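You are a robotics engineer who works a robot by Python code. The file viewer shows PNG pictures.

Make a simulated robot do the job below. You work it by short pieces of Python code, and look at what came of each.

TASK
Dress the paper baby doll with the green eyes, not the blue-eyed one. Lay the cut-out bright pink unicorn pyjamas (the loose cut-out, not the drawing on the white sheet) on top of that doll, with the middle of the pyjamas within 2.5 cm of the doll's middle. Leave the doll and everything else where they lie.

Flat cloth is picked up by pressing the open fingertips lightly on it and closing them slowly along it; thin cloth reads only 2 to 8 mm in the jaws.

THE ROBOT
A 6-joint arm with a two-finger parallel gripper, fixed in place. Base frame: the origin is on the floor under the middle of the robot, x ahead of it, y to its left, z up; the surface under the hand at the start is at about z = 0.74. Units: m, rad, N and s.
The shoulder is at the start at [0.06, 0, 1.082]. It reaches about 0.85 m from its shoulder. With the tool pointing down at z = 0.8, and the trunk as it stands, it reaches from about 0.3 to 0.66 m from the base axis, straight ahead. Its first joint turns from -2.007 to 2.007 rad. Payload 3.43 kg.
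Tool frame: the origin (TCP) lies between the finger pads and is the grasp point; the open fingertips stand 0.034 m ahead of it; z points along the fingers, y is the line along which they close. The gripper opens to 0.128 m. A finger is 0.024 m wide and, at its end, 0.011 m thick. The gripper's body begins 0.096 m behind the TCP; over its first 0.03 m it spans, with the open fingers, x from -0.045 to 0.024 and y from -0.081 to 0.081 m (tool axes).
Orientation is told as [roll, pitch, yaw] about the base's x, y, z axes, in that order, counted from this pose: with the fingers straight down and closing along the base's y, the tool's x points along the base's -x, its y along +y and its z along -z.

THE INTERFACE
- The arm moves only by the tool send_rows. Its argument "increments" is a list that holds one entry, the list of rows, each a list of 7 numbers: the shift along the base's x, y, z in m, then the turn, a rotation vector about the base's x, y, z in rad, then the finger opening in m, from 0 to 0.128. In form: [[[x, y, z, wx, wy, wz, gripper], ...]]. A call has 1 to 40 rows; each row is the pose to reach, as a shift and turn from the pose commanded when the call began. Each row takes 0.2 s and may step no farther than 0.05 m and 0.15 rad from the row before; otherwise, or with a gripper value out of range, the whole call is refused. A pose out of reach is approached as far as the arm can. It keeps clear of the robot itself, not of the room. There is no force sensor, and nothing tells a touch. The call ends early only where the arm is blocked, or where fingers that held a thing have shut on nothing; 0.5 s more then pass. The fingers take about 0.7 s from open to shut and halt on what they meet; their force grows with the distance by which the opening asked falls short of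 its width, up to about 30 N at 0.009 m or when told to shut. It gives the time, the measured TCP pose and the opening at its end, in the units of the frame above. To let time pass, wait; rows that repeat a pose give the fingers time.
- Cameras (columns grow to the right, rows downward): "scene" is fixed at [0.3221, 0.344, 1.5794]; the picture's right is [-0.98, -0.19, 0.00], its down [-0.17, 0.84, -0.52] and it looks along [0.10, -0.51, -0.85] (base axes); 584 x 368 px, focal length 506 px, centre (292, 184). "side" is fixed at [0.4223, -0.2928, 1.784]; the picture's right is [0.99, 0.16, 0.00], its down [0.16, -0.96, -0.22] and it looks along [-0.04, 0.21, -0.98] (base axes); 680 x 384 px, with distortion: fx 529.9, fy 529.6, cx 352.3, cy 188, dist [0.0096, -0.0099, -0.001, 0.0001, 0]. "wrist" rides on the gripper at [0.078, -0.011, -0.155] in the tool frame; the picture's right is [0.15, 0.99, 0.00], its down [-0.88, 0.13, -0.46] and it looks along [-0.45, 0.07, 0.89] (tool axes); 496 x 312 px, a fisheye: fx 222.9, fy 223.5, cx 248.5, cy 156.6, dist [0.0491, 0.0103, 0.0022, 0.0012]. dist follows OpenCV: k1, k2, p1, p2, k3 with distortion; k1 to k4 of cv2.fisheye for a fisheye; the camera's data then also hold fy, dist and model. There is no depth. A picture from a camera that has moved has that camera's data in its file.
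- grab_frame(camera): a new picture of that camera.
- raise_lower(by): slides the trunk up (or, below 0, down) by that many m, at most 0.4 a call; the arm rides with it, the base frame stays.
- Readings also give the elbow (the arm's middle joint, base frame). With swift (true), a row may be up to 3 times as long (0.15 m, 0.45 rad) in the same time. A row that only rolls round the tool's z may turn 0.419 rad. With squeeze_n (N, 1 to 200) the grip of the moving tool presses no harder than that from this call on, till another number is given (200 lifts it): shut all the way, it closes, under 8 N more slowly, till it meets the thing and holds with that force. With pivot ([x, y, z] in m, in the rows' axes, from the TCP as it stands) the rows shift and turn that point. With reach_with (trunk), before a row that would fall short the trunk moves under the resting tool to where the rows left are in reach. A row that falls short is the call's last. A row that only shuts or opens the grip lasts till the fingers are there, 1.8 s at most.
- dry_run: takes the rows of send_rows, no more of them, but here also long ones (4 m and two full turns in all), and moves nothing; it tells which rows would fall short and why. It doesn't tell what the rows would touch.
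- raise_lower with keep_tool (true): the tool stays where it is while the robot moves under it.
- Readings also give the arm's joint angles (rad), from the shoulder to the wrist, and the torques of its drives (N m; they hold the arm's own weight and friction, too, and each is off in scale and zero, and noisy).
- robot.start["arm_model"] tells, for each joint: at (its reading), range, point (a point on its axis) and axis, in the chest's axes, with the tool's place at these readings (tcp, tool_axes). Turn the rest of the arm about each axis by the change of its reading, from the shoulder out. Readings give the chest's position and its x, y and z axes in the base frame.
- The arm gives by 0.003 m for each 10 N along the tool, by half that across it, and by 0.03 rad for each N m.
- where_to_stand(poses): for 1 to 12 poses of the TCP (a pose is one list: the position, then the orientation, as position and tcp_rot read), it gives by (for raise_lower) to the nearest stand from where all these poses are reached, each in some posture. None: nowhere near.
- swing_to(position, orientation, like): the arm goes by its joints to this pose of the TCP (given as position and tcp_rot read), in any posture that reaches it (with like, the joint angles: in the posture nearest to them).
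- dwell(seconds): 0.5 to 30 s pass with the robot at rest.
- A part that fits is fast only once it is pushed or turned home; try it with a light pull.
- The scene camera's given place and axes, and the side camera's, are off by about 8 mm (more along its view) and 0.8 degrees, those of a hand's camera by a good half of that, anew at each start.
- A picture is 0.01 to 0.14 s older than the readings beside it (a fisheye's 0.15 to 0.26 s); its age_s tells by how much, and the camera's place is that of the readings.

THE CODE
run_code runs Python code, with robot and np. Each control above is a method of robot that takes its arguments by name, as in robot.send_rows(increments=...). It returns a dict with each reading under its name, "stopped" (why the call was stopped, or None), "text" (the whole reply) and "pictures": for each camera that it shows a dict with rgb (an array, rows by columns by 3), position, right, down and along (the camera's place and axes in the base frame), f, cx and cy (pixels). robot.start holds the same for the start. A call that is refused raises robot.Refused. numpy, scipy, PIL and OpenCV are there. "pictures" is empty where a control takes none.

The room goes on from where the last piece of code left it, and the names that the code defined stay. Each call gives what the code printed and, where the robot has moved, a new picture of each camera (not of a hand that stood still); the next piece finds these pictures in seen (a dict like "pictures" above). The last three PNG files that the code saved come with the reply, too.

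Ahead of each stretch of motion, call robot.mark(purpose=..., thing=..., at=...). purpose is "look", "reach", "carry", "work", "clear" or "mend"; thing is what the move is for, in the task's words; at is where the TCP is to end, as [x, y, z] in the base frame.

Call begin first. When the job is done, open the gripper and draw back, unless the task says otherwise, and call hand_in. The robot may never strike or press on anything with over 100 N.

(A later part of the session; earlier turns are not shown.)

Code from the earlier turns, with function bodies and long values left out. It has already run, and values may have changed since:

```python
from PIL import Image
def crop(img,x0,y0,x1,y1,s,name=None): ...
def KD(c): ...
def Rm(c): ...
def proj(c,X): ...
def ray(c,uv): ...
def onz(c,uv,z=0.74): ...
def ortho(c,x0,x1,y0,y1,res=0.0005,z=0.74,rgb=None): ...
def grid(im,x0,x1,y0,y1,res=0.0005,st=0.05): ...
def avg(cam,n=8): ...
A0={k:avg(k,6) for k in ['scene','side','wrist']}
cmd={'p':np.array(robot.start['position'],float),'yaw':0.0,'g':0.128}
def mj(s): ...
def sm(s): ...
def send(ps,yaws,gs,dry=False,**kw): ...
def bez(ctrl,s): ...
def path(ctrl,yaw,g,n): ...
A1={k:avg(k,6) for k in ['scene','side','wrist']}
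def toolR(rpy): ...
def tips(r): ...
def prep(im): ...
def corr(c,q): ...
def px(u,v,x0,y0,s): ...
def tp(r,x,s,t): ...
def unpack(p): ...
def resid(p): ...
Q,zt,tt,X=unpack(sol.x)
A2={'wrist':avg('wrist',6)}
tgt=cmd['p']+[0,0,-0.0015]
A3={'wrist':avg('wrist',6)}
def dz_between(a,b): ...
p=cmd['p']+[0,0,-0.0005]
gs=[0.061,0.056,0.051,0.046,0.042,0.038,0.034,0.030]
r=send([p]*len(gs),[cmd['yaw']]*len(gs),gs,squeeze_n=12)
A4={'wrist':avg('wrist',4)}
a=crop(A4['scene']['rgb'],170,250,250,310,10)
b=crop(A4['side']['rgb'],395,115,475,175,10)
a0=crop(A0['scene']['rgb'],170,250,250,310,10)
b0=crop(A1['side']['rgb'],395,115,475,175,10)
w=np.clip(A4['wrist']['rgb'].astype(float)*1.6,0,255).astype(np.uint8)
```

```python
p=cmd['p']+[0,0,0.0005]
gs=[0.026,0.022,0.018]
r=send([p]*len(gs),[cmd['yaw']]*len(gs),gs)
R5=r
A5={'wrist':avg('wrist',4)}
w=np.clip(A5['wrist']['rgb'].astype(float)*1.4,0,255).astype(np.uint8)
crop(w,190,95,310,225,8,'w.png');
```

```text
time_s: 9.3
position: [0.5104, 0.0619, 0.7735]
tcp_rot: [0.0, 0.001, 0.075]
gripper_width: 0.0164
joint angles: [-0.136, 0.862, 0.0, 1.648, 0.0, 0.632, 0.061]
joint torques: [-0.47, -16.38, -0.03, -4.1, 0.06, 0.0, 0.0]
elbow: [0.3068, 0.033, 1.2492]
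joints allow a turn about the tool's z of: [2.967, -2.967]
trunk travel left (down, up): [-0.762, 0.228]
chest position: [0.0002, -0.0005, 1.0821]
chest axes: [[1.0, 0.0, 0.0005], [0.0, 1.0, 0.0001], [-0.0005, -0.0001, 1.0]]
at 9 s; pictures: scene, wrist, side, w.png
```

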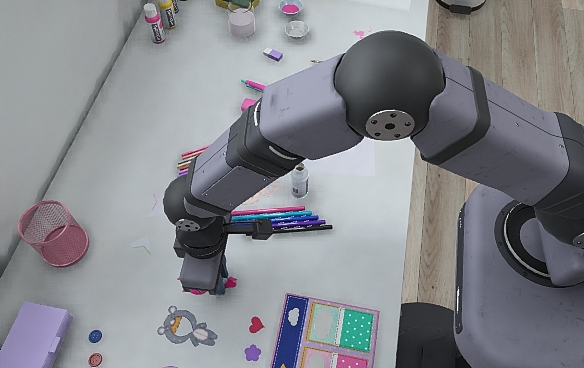

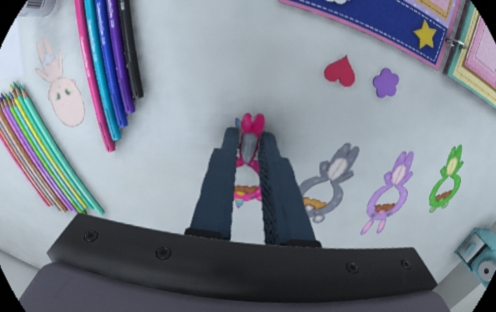

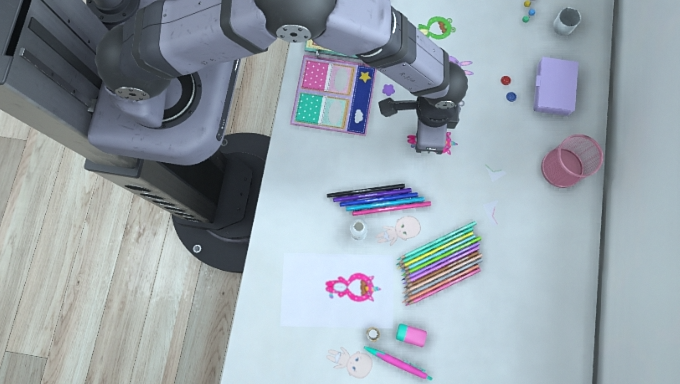

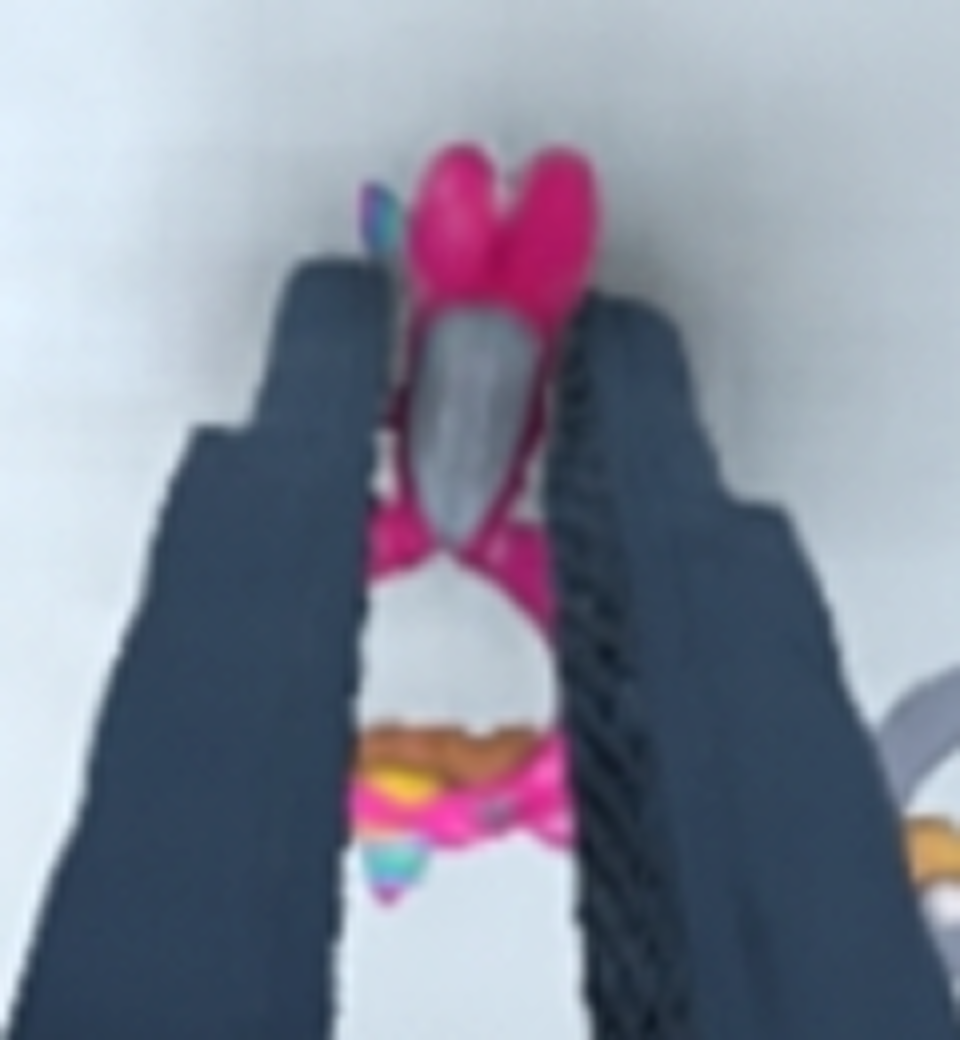

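```python
robot.mark(purpose='carry',thing='pink unicorn pyjamas cut-out',at=[0.477,-0.137,0.776])
tgt=np.array([cmd['p'][0],cmd['p'][1]-0.004,0.818])
r=send(*path([[cmd['p'][0],cmd['p'][1],0.79],tgt],cmd['yaw'],cmd['g'],8))
R6=r
A6={k:avg(k,4) for k in ['wrist','scene','side']}
w=np.clip(A6['wrist']['rgb'].astype(float)*1.4,0,255).astype(np.uint8)
crop(w,190,95,310,225,8,'w.png');
a=crop(A6['scene']['rgb'],165,235,245,310,10); b=crop(A6['side']['rgb'],395,100,475,175,10)
Image.fromarray(np.hstack([a,b])).save('s.png')
```

```text
time_s: 11.3
position: [0.5112, 0.0576, 0.819]
tcp_rot: [0.0, 0.001, 0.075]
gripper_width: 0.0165
joint angles: [-0.127, 0.752, 0.0, 1.669, 0.0, 0.721, 0.052]
joint torques: [-0.56, -19.33, -0.02, -6.0, 0.02, 0.07, 0.08]
elbow: [0.2865, 0.0296, 1.2771]
joints allow a turn about the tool's z of: [2.967, -2.967]
trunk travel left (down, up): [-0.762, 0.228]
chest position: [-0.0003, -0.0005, 1.0809]
chest axes: [[1.0, 0.0, 0.0], [0.0, 1.0, 0.0], [0.0, 0.0, 1.0]]
at 11 s; pictures: scene, wrist, side, w.png, s.png
```

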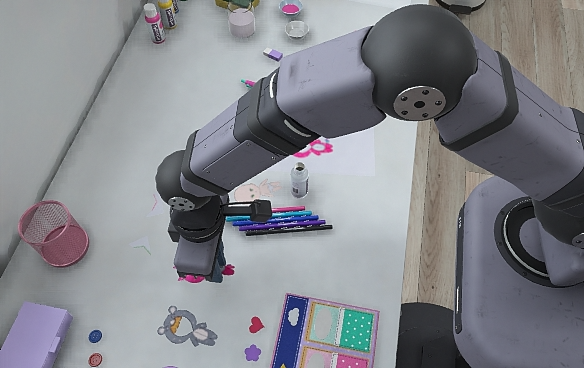

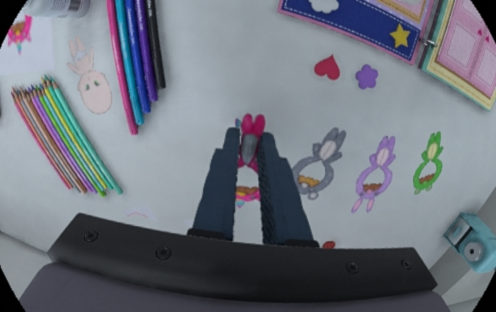

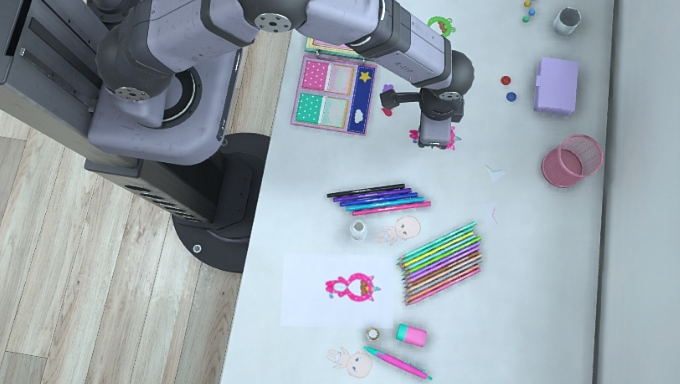

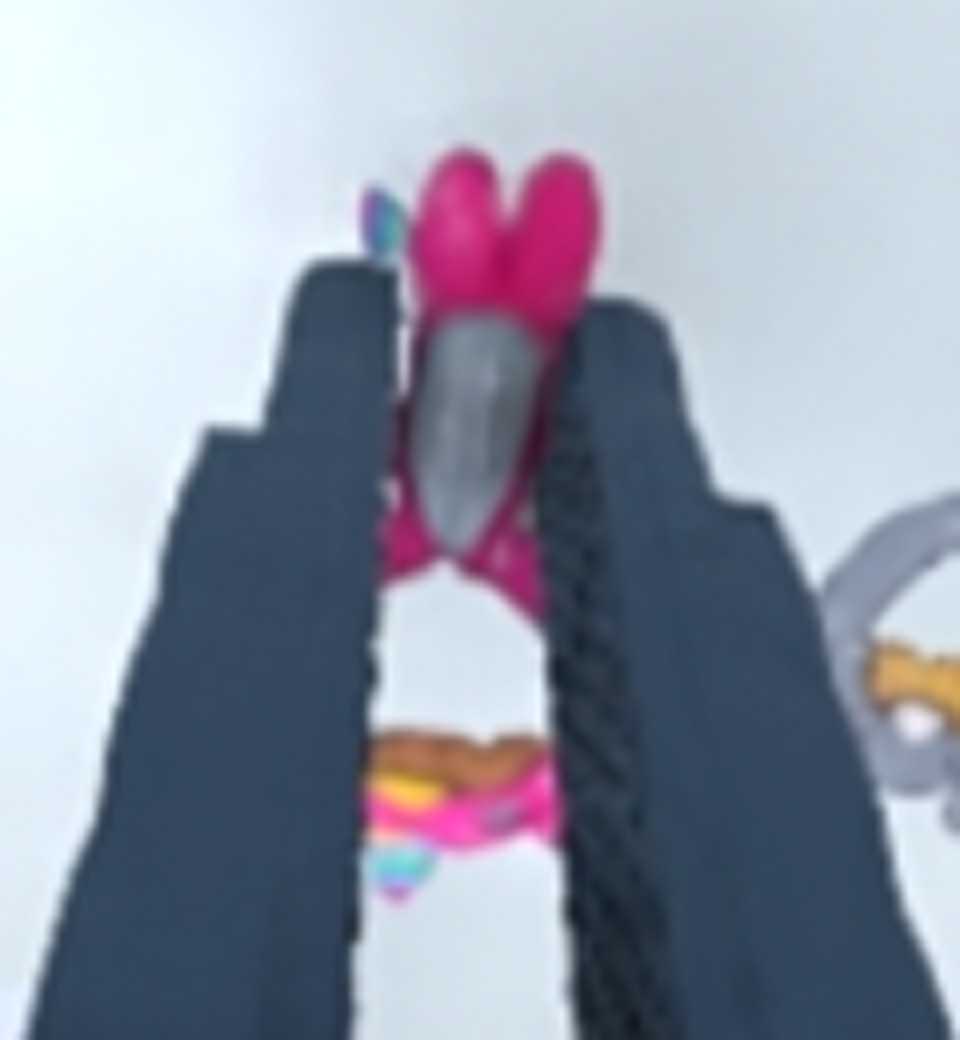

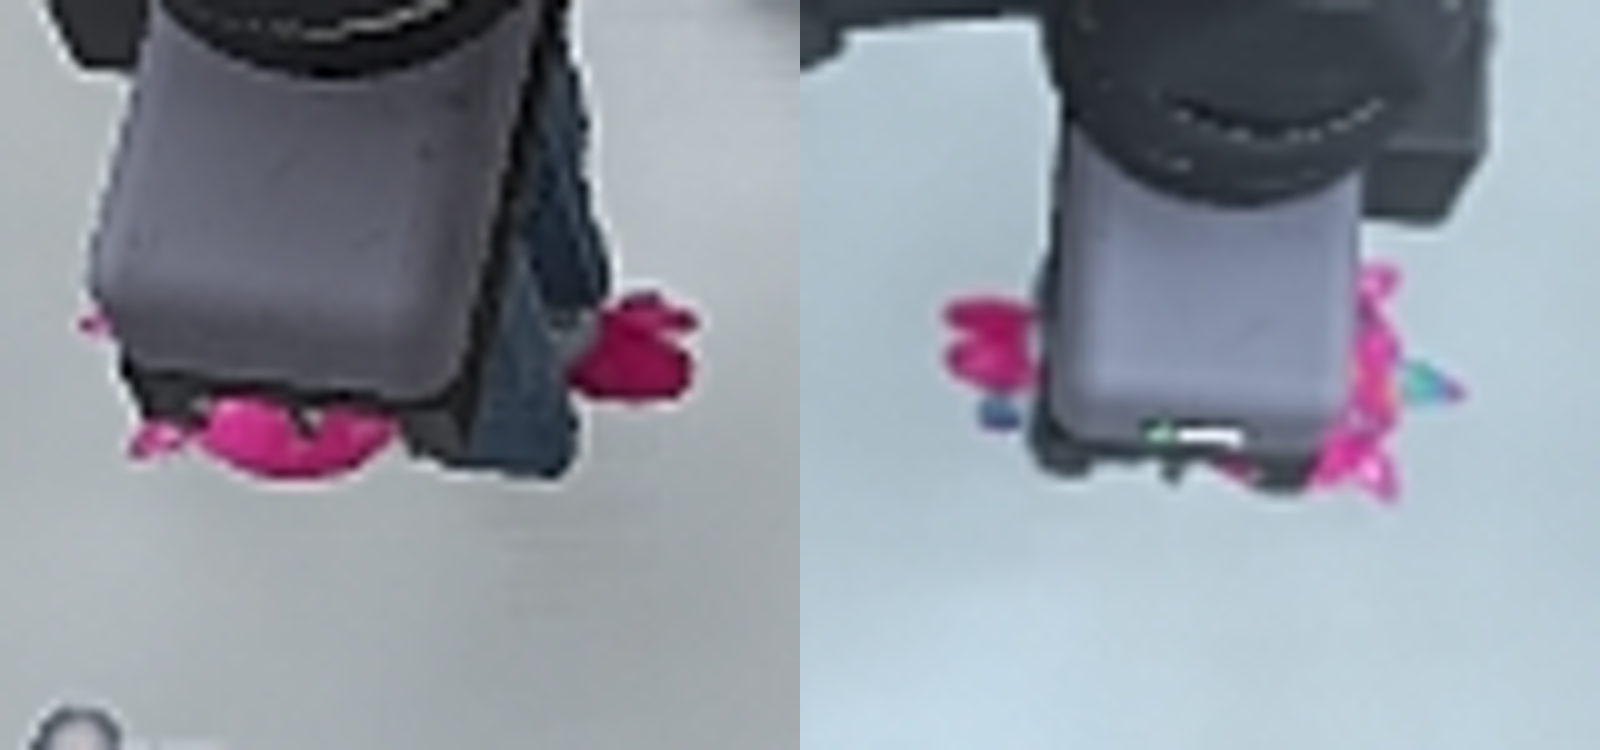

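```python
robot.mark(purpose='carry',thing='pink unicorn pyjamas cut-out',at=[0.4745,-0.1395,0.777])
tgt=np.array([0.4745,-0.1395,0.797])
pa=path([[0.505,0.0,0.826],[0.4745,-0.1395,0.835],tgt],0.50,cmd['g'],16)
print(np.array(pa[0]))
print(send(*pa,dry=True)['text'])
r=send(*pa); R7=r
A7={k:avg(k,4) for k in ['wrist','scene','side']}
w=np.clip(A7['wrist']['rgb'].astype(float)*1.2,0,255).astype(np.uint8)
crop(w,160,60,340,225,7,'w.png');
B=(0.38,0.58,-0.22,-0.06)
Image.fromarray(np.hstack([grid(ortho(corr(c,Q[k]),*B,res=0.00025,z=zt+.001),*B,res=0.00025,st=0.02) for c,k in [(A7['wrist'],'w'),(A1['side'],'d')]])).save('doll.png')
```

```text
[[ 0.5103  0.056   0.8183]
 [ 0.5097  0.0501  0.819 ]
 [ 0.5084  0.04    0.8202]
 [ 0.5063  0.0257  0.8216]
 [ 0.5033  0.0072  0.8231]
 [ 0.4995 -0.0145  0.8244]
 [ 0.4951 -0.0384  0.825 ]
 [ 0.4904 -0.0625  0.8247]
 [ 0.4859 -0.0851  0.8233]
 [ 0.4819 -0.1046  0.8205]
 [ 0.4787 -0.1197  0.8165]
 [ 0.4765 -0.1301  0.8116]
 [ 0.4752 -0.1361  0.8064]
 [ 0.4747 -0.1387  0.8016]
 [ 0.4745 -0.1394  0.7983]
 [ 0.4745 -0.1395  0.797 ]]
every row is in reach
time_s: 14.9
position: [0.4763, -0.1409, 0.7975]
tcp_rot: [0.002, -0.002, 0.498]
gripper_width: 0.0165
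joint angles: [0.326, 0.766, 0.0, 1.74, 0.003, 0.637, -0.827]
joint torques: [-0.66, -18.57, 0.13, -5.03, -0.04, -0.04, 0.05]
elbow: [0.2796, -0.0733, 1.2715]
joints allow a turn about the tool's z of: [3.84, -2.094]
trunk travel left (down, up): [-0.762, 0.228]
chest position: [-0.0003, -0.0005, 1.0809]
chest axes: [[1.0, 0.0, 0.0], [0.0, 1.0, 0.0], [0.0, 0.0, 1.0]]
at 15 s; pictures: scene, wrist, side, w.png, doll.png
```

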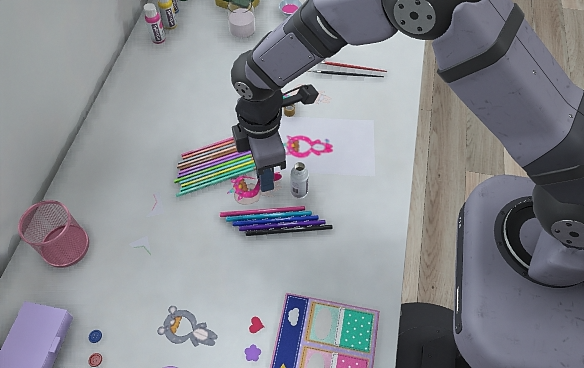

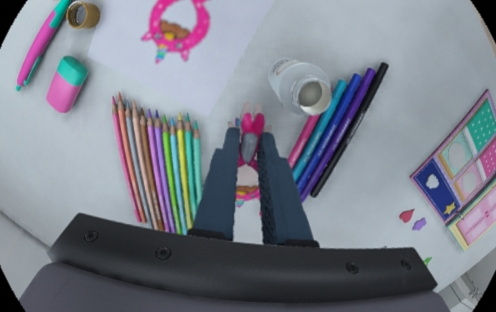

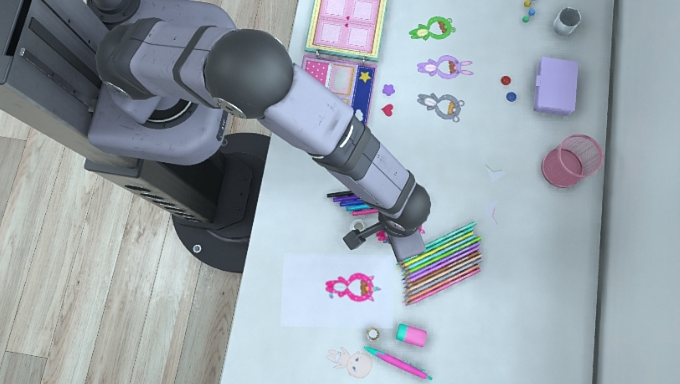

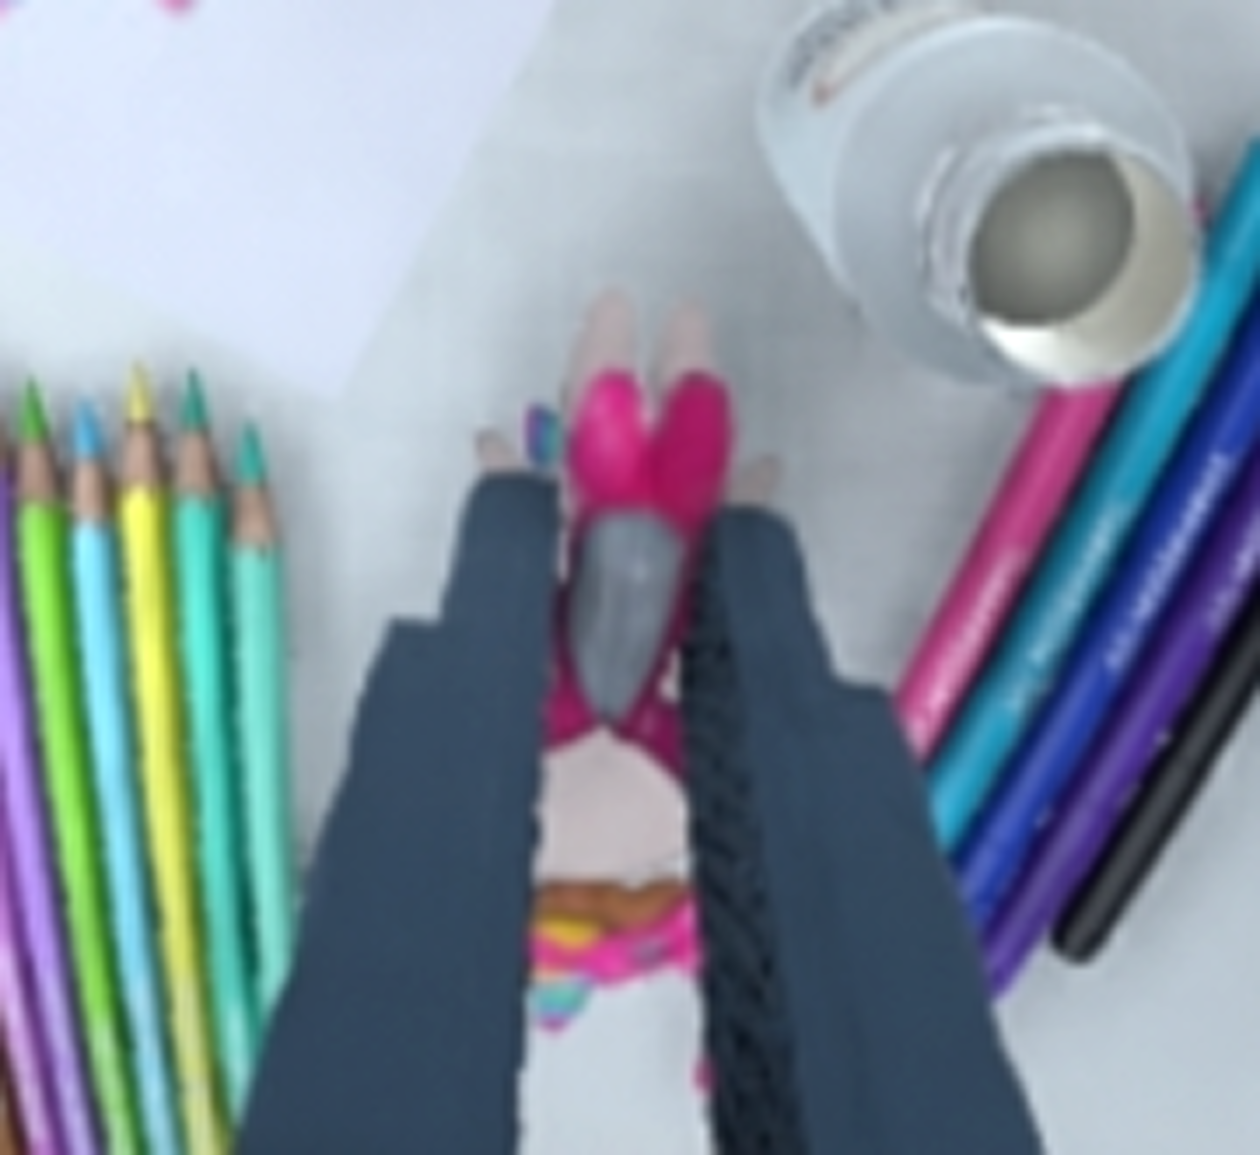

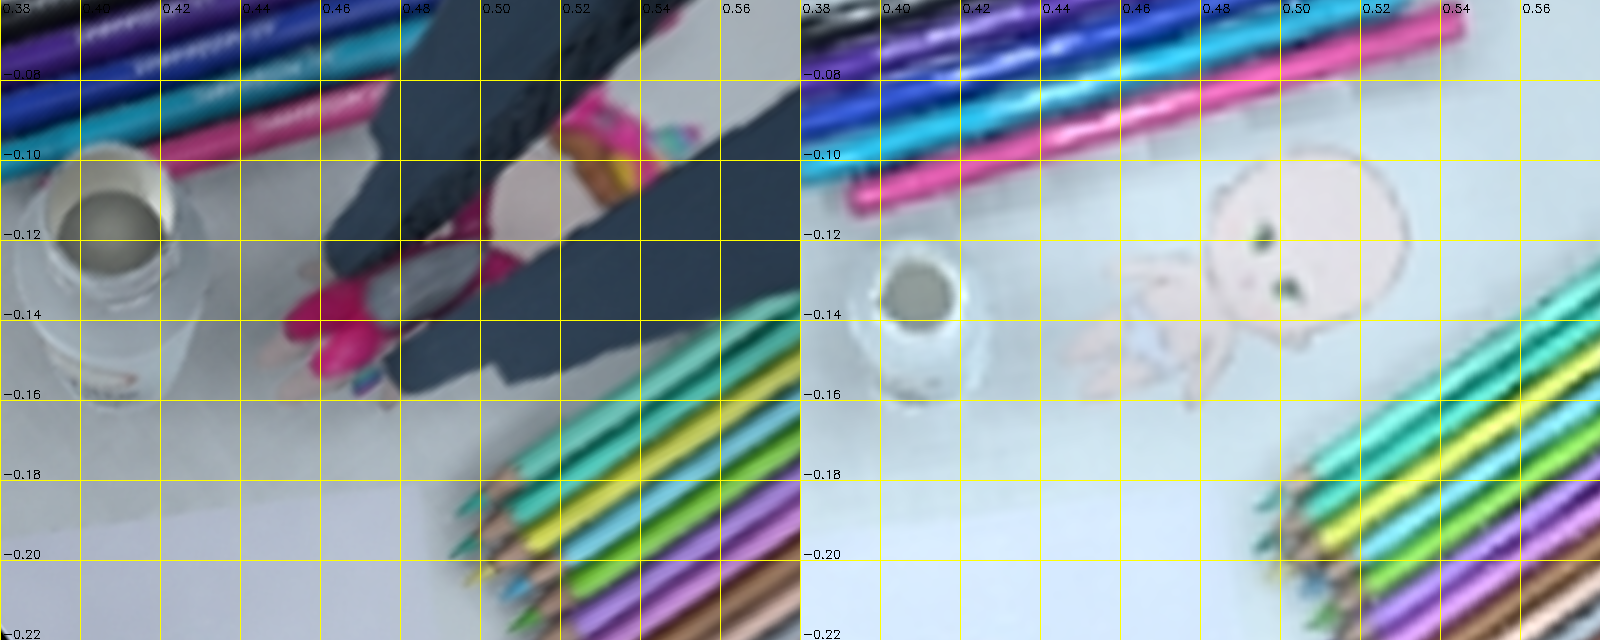

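```python
tgt=np.array([0.4737,-0.1388,0.7765])
r=send(*path([tgt],0.50,cmd['g'],6)); R8=r
A8={k:avg(k,3) for k in ['wrist','scene']}
robot.mark(purpose='clear',thing='pink unicorn pyjamas cut-out',at=[0.4737,-0.1388,0.7765])
gs=[0.022,0.026,0.030,0.034,0.038,0.042,0.046,0.050]
r=send([cmd['p']]*len(gs),[cmd['yaw']]*len(gs),gs); R9=r
A9={k:avg(k,4) for k in ['wrist','scene']}
f=lambda A: crop(np.clip(A['wrist']['rgb'].astype(float)*1.2,0,255).astype(np.uint8),170,80,330,225,6)
Image.fromarray(np.hstack([f(A8),f(A9)])).save('w.png')
Image.fromarray(np.hstack([crop(A['scene']['rgb'],215,160,315,225,9) for A in (A8,A9)])).save('s.png')
```

```text
time_s: 16.5
position: [0.4752, -0.1392, 0.7759]
tcp_rot: [0.003, 0.0, 0.499]
gripper_width: 0.0165
joint angles: [0.325, 0.815, 0.0, 1.738, 0.003, 0.592, -0.826]
joint torques: [-0.28, -19.54, -0.34, -4.71, 0.01, -0.03, -0.04]
elbow: [0.2871, -0.0748, 1.2592]
joints allow a turn about the tool's z of: [3.84, -2.094]
trunk travel left (down, up): [-0.762, 0.228]
chest position: [-0.0003, -0.0005, 1.0809]
chest axes: [[1.0, 0.0, 0.0], [0.0, 1.0, 0.0], [0.0, 0.0, 1.0]]
time_s: 18.5
position: [0.4751, -0.1392, 0.7759]
tcp_rot: [0.003, 0.0, 0.499]
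gripper_width: 0.0507
joint angles: [0.325, 0.815, 0.0, 1.738, 0.003, 0.59, -0.826]
joint torques: [-0.42, -18.78, 0.16, -5.21, 0.02, 0.05, -0.11]
elbow: [0.2871, -0.0748, 1.2592]
joints allow a turn about the tool's z of: [3.84, -2.094]
trunk travel left (down, up): [-0.762, 0.228]
chest position: [-0.0003, -0.0005, 1.0809]
chest axes: [[1.0, 0.0, 0.0], [0.0, 1.0, 0.0], [0.0, 0.0, 1.0]]
at 19 s; pictures: scene, wrist, side, w.png, s.png
```

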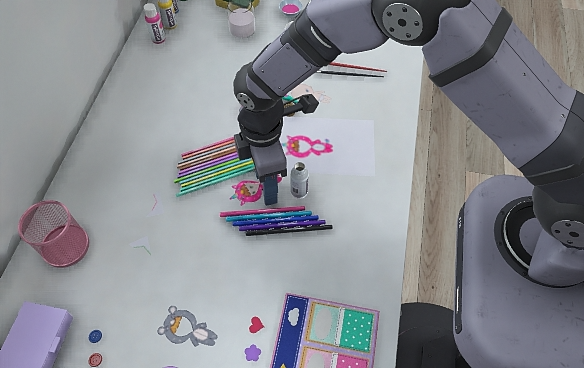

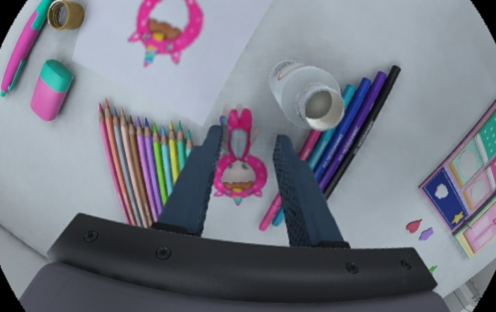

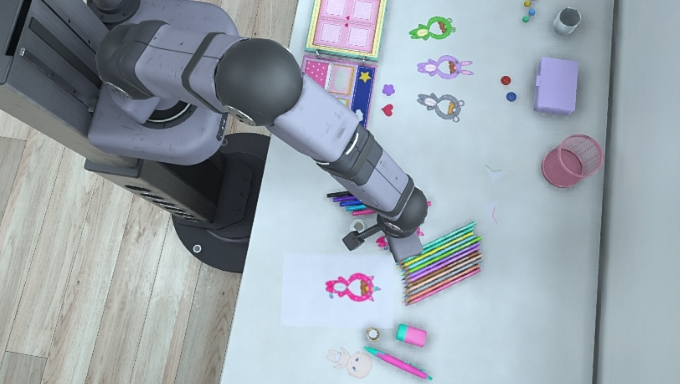

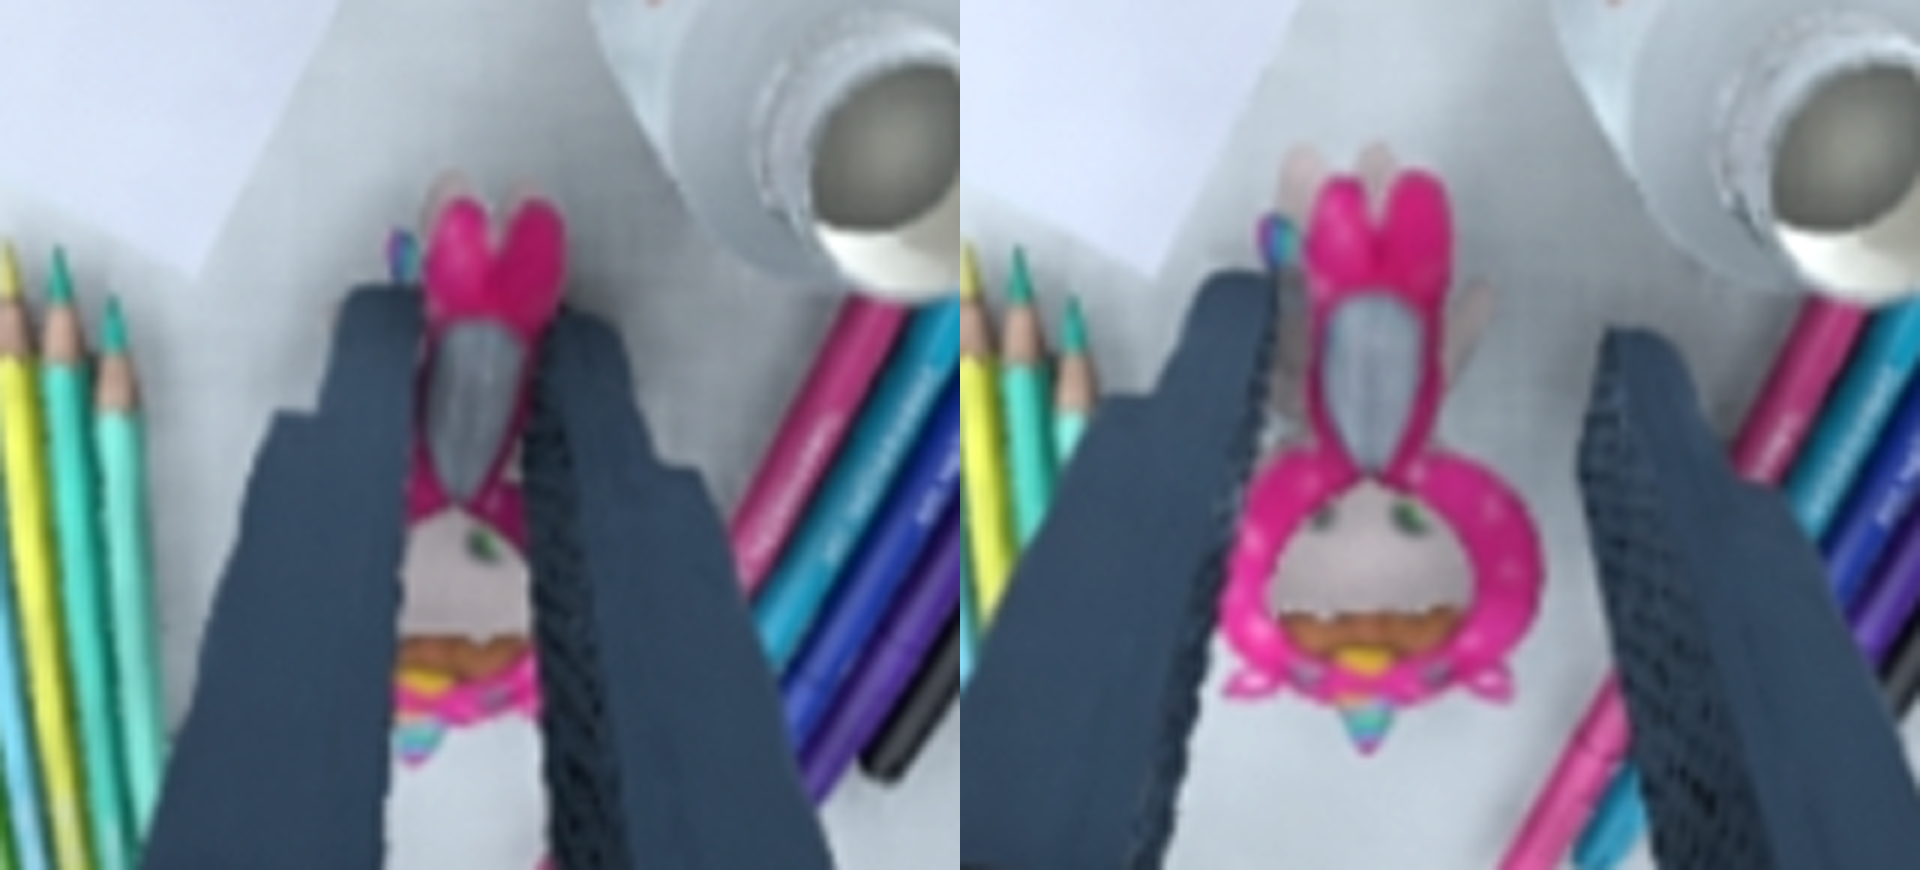

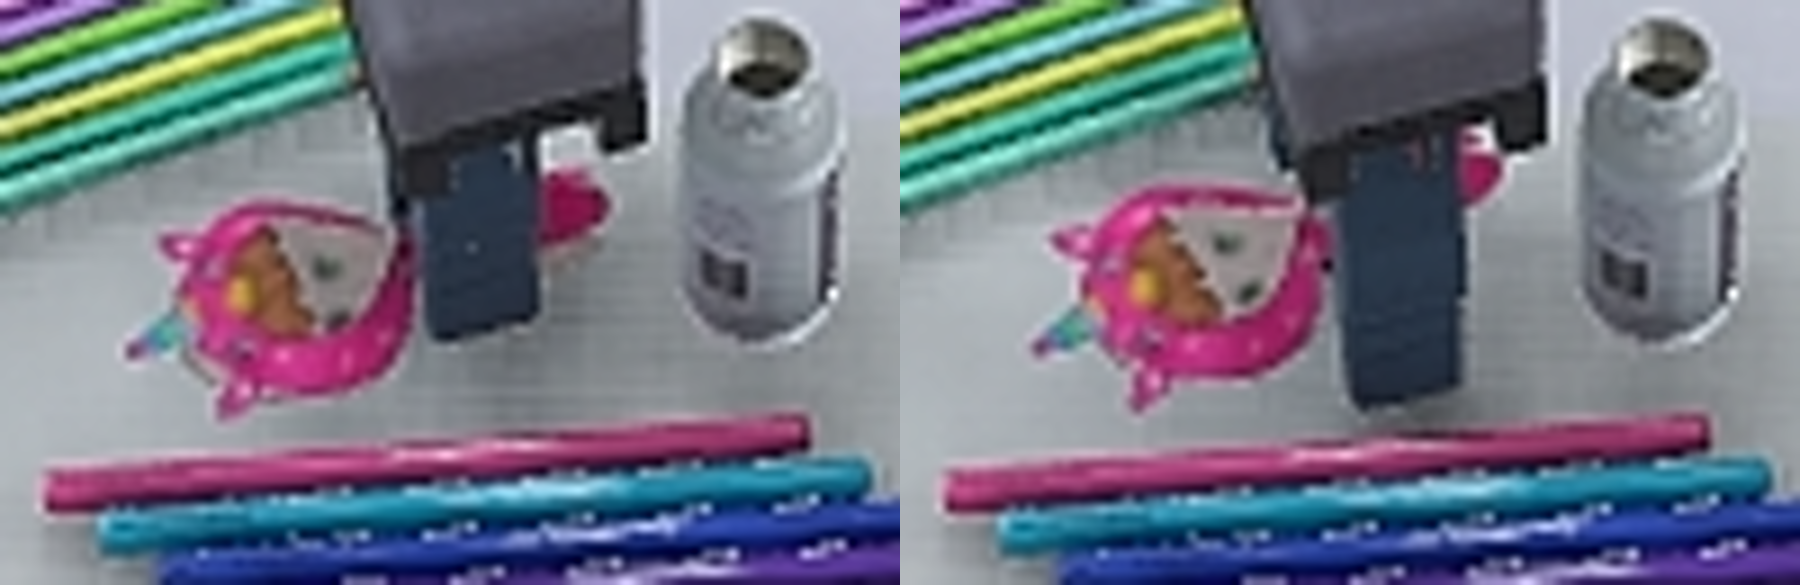

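```python
import time
time.sleep(2.5)
A10={k:avg(k,8) for k in ['wrist','scene','side']}
f=lambda A: crop(np.clip(A['wrist']['rgb'].astype(float)*1.3,0,255).astype(np.uint8),200,95,290,215,10)
Image.fromarray(np.hstack([f(A9),f(A10)])).save('w.png')
Image.fromarray(np.hstack([crop(A10['scene']['rgb'],220,160,300,220,11),crop(A10['side']['rgb'],360,205,440,265,11)])).save('s.png')
B=(0.42,0.56,-0.19,-0.08)
Image.fromarray(np.hstack([grid(ortho(corr(c,Q[k]),*B,res=0.00016,z=zt+.001),*B,res=0.00016,st=0.02) for c,k in [(A10['wrist'],'w'),(A1['side'],'d')]])).save('doll.png')
def tri(lst):
    A=np.zeros((3,3)); b=np.zeros(3)
    for c,uv in lst:
        d=ray(c,uv)[0]; M=np.eye(3)-np.outer(d,d); A+=M; b+=M@c['position']
    X=np.linalg.solve(A,b); return X,[ (proj(c,X)[0]-uv).round(1) for c,uv in lst]
cw=corr(A9['wrist'],Q['w']); cs=corr(A9['scene'],Q['s'])
for n,a,b in [('neck',(1372,478),(1303,215)),('eyeL',(1410,520),(1249,292)),('eyeR',(1322,517),(1227,243)),('yellow',(1362,660),(1148,285)),('horn',(1367,748),(1040,349)),('earL',(1508,695),(1138,405))]:
    print(n,tri([(cw,px(a[0]-960,a[1],170,80,6)),(cs,px(b[0]-900,b[1],215,160,9))]))
```

```text
neck (array([ 0.4864, -0.14  ,  0.756 ]), [array([ 0.6, -0.6]), array([-0.3, -0.2])])
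eyeL (array([ 0.4955, -0.1269,  0.7422]), [array([ 0.2, -0.2]), array([-0.1, -0.1])])
eyeR (array([ 0.5032, -0.1381,  0.7421]), [array([ 0.4, -0.3]), array([-0.2, -0.1])])
yellow (array([ 0.5159, -0.1203,  0.7504]), [array([ 0.9, -0.7]), array([-0.4, -0.3])])
horn (array([ 0.536 , -0.1051,  0.742 ]), [array([ 0.6, -0.5]), array([-0.3, -0.3])])
earL (array([ 0.5113, -0.0944,  0.7446]), [array([ 0.3, -0.2]), array([-0.1, -0.1])])
at 19 s; pictures: w.png, s.png, doll.png
```

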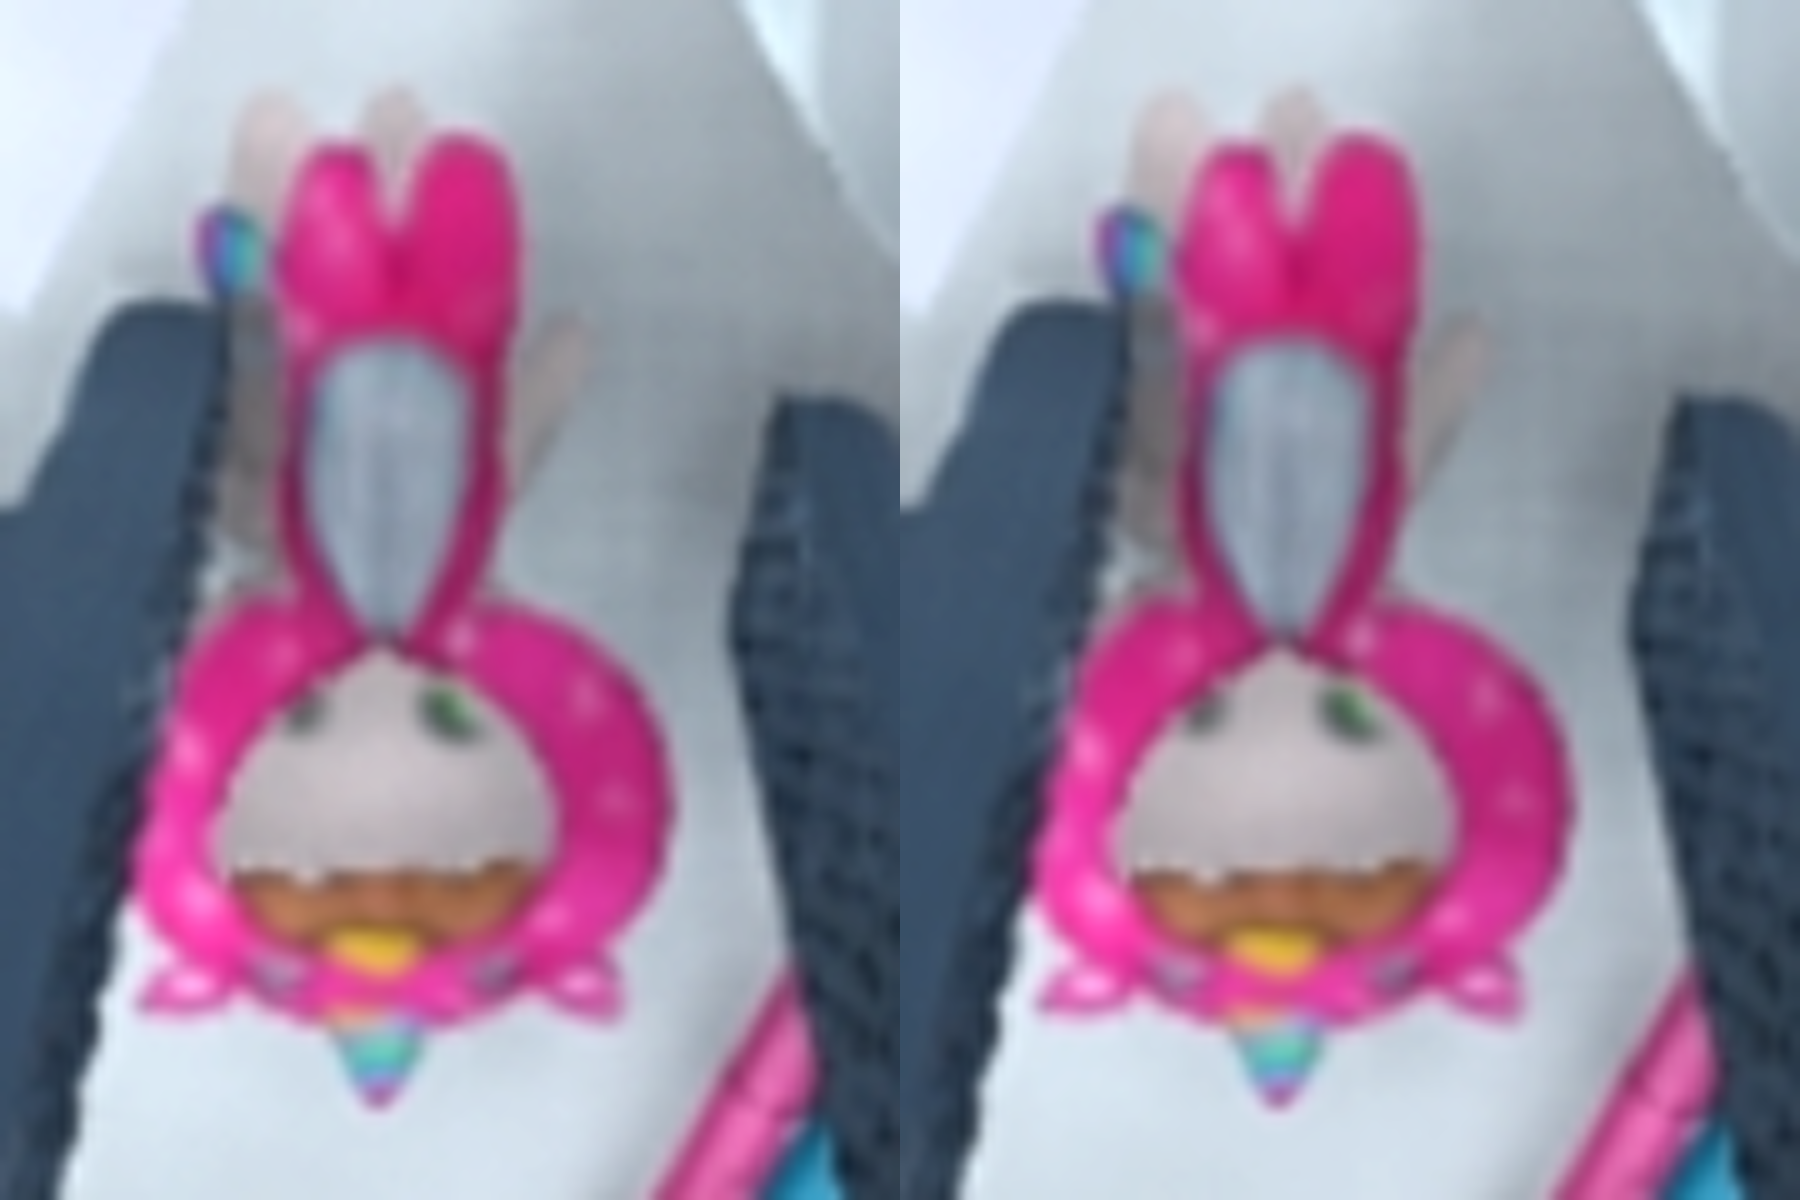

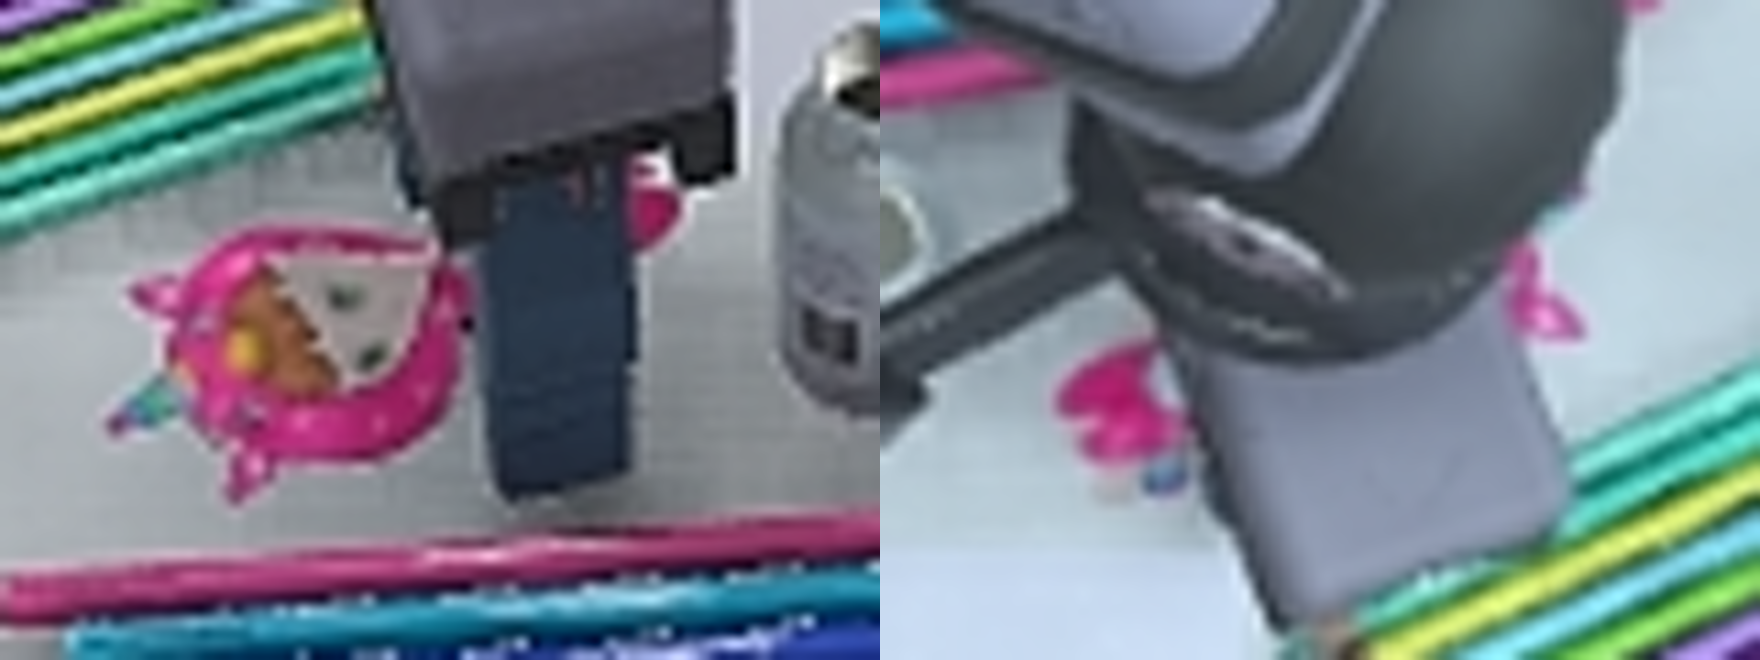

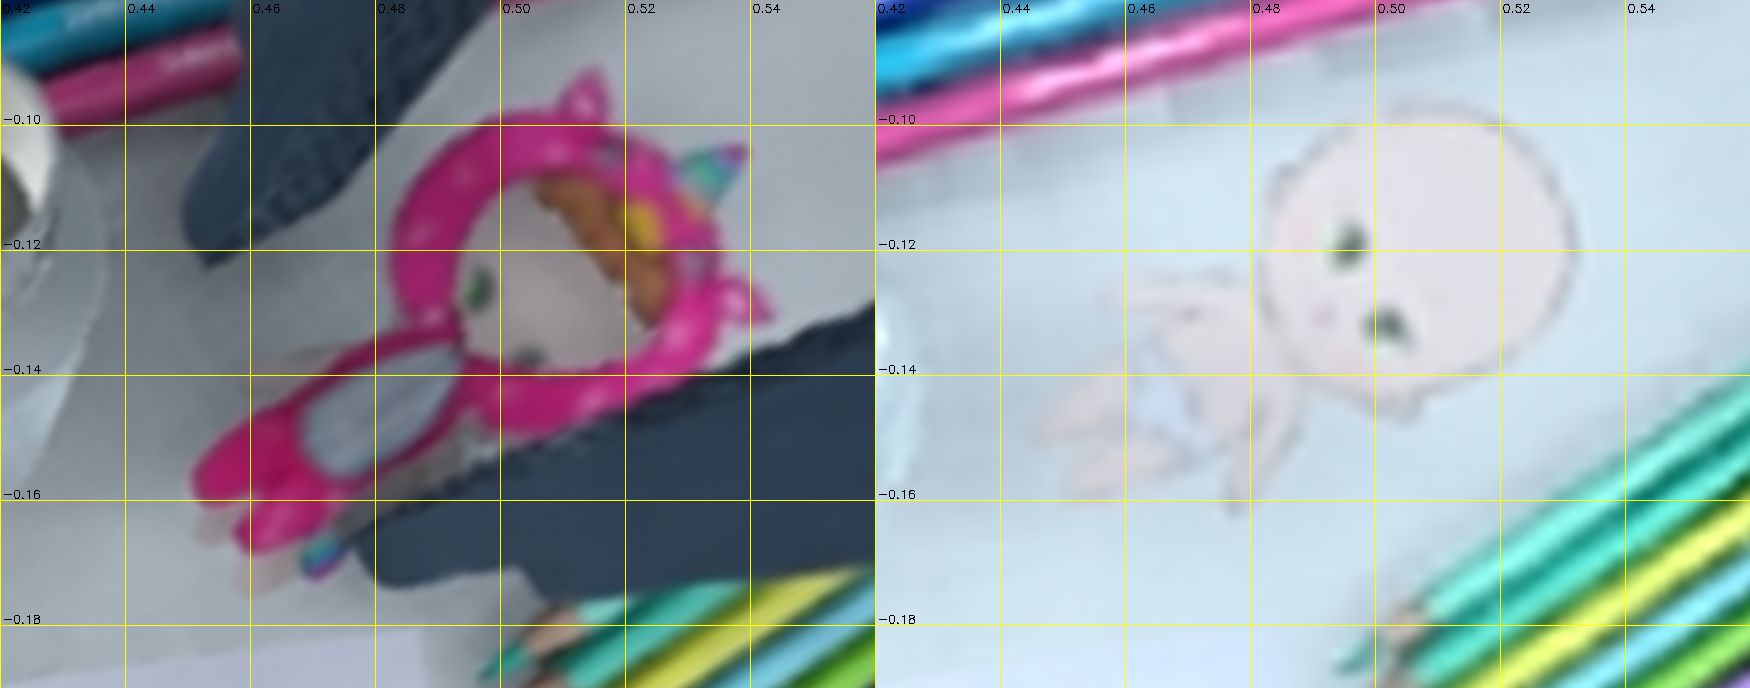

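```python
tgt=cmd['p']+[0,0,0.028]
robot.mark(purpose='clear',thing='pink unicorn pyjamas cut-out',at=list(map(float,tgt)))
r=send(*path([tgt],0.50,cmd['g'],7)); R11=r
A11={k:avg(k,6) for k in ['wrist','scene','side']}
f=lambda A: crop(np.clip(A['wrist']['rgb'].astype(float)*1.3,0,255).astype(np.uint8),200,90,290,210,10)
Image.fromarray(np.hstack([f(A10),f(A11)])).save('w.png')
Image.fromarray(np.hstack([crop(A11['scene']['rgb'],220,160,300,220,11),crop(A11['side']['rgb'],360,205,440,265,11)])).save('s.png')
```

```text
time_s: 20.3
position: [0.4743, -0.1395, 0.8053]
tcp_rot: [0.001, 0.0, 0.499]
gripper_width: 0.0507
joint angles: [0.325, 0.742, 0.0, 1.752, 0.003, 0.649, -0.826]
joint torques: [-0.28, -18.27, -0.55, -5.36, 0.08, 0.05, -0.09]
elbow: [0.276, -0.0697, 1.2747]
joints allow a turn about the tool's z of: [3.84, -2.094]
trunk travel left (down, up): [-0.762, 0.228]
chest position: [-0.0004, -0.0005, 1.0809]
chest axes: [[1.0, 0.0, 0.0001], [0.0, 1.0, 0.0], [-0.0001, 0.0, 1.0]]
at 20 s; pictures: scene, wrist, side, w.png, s.png
```

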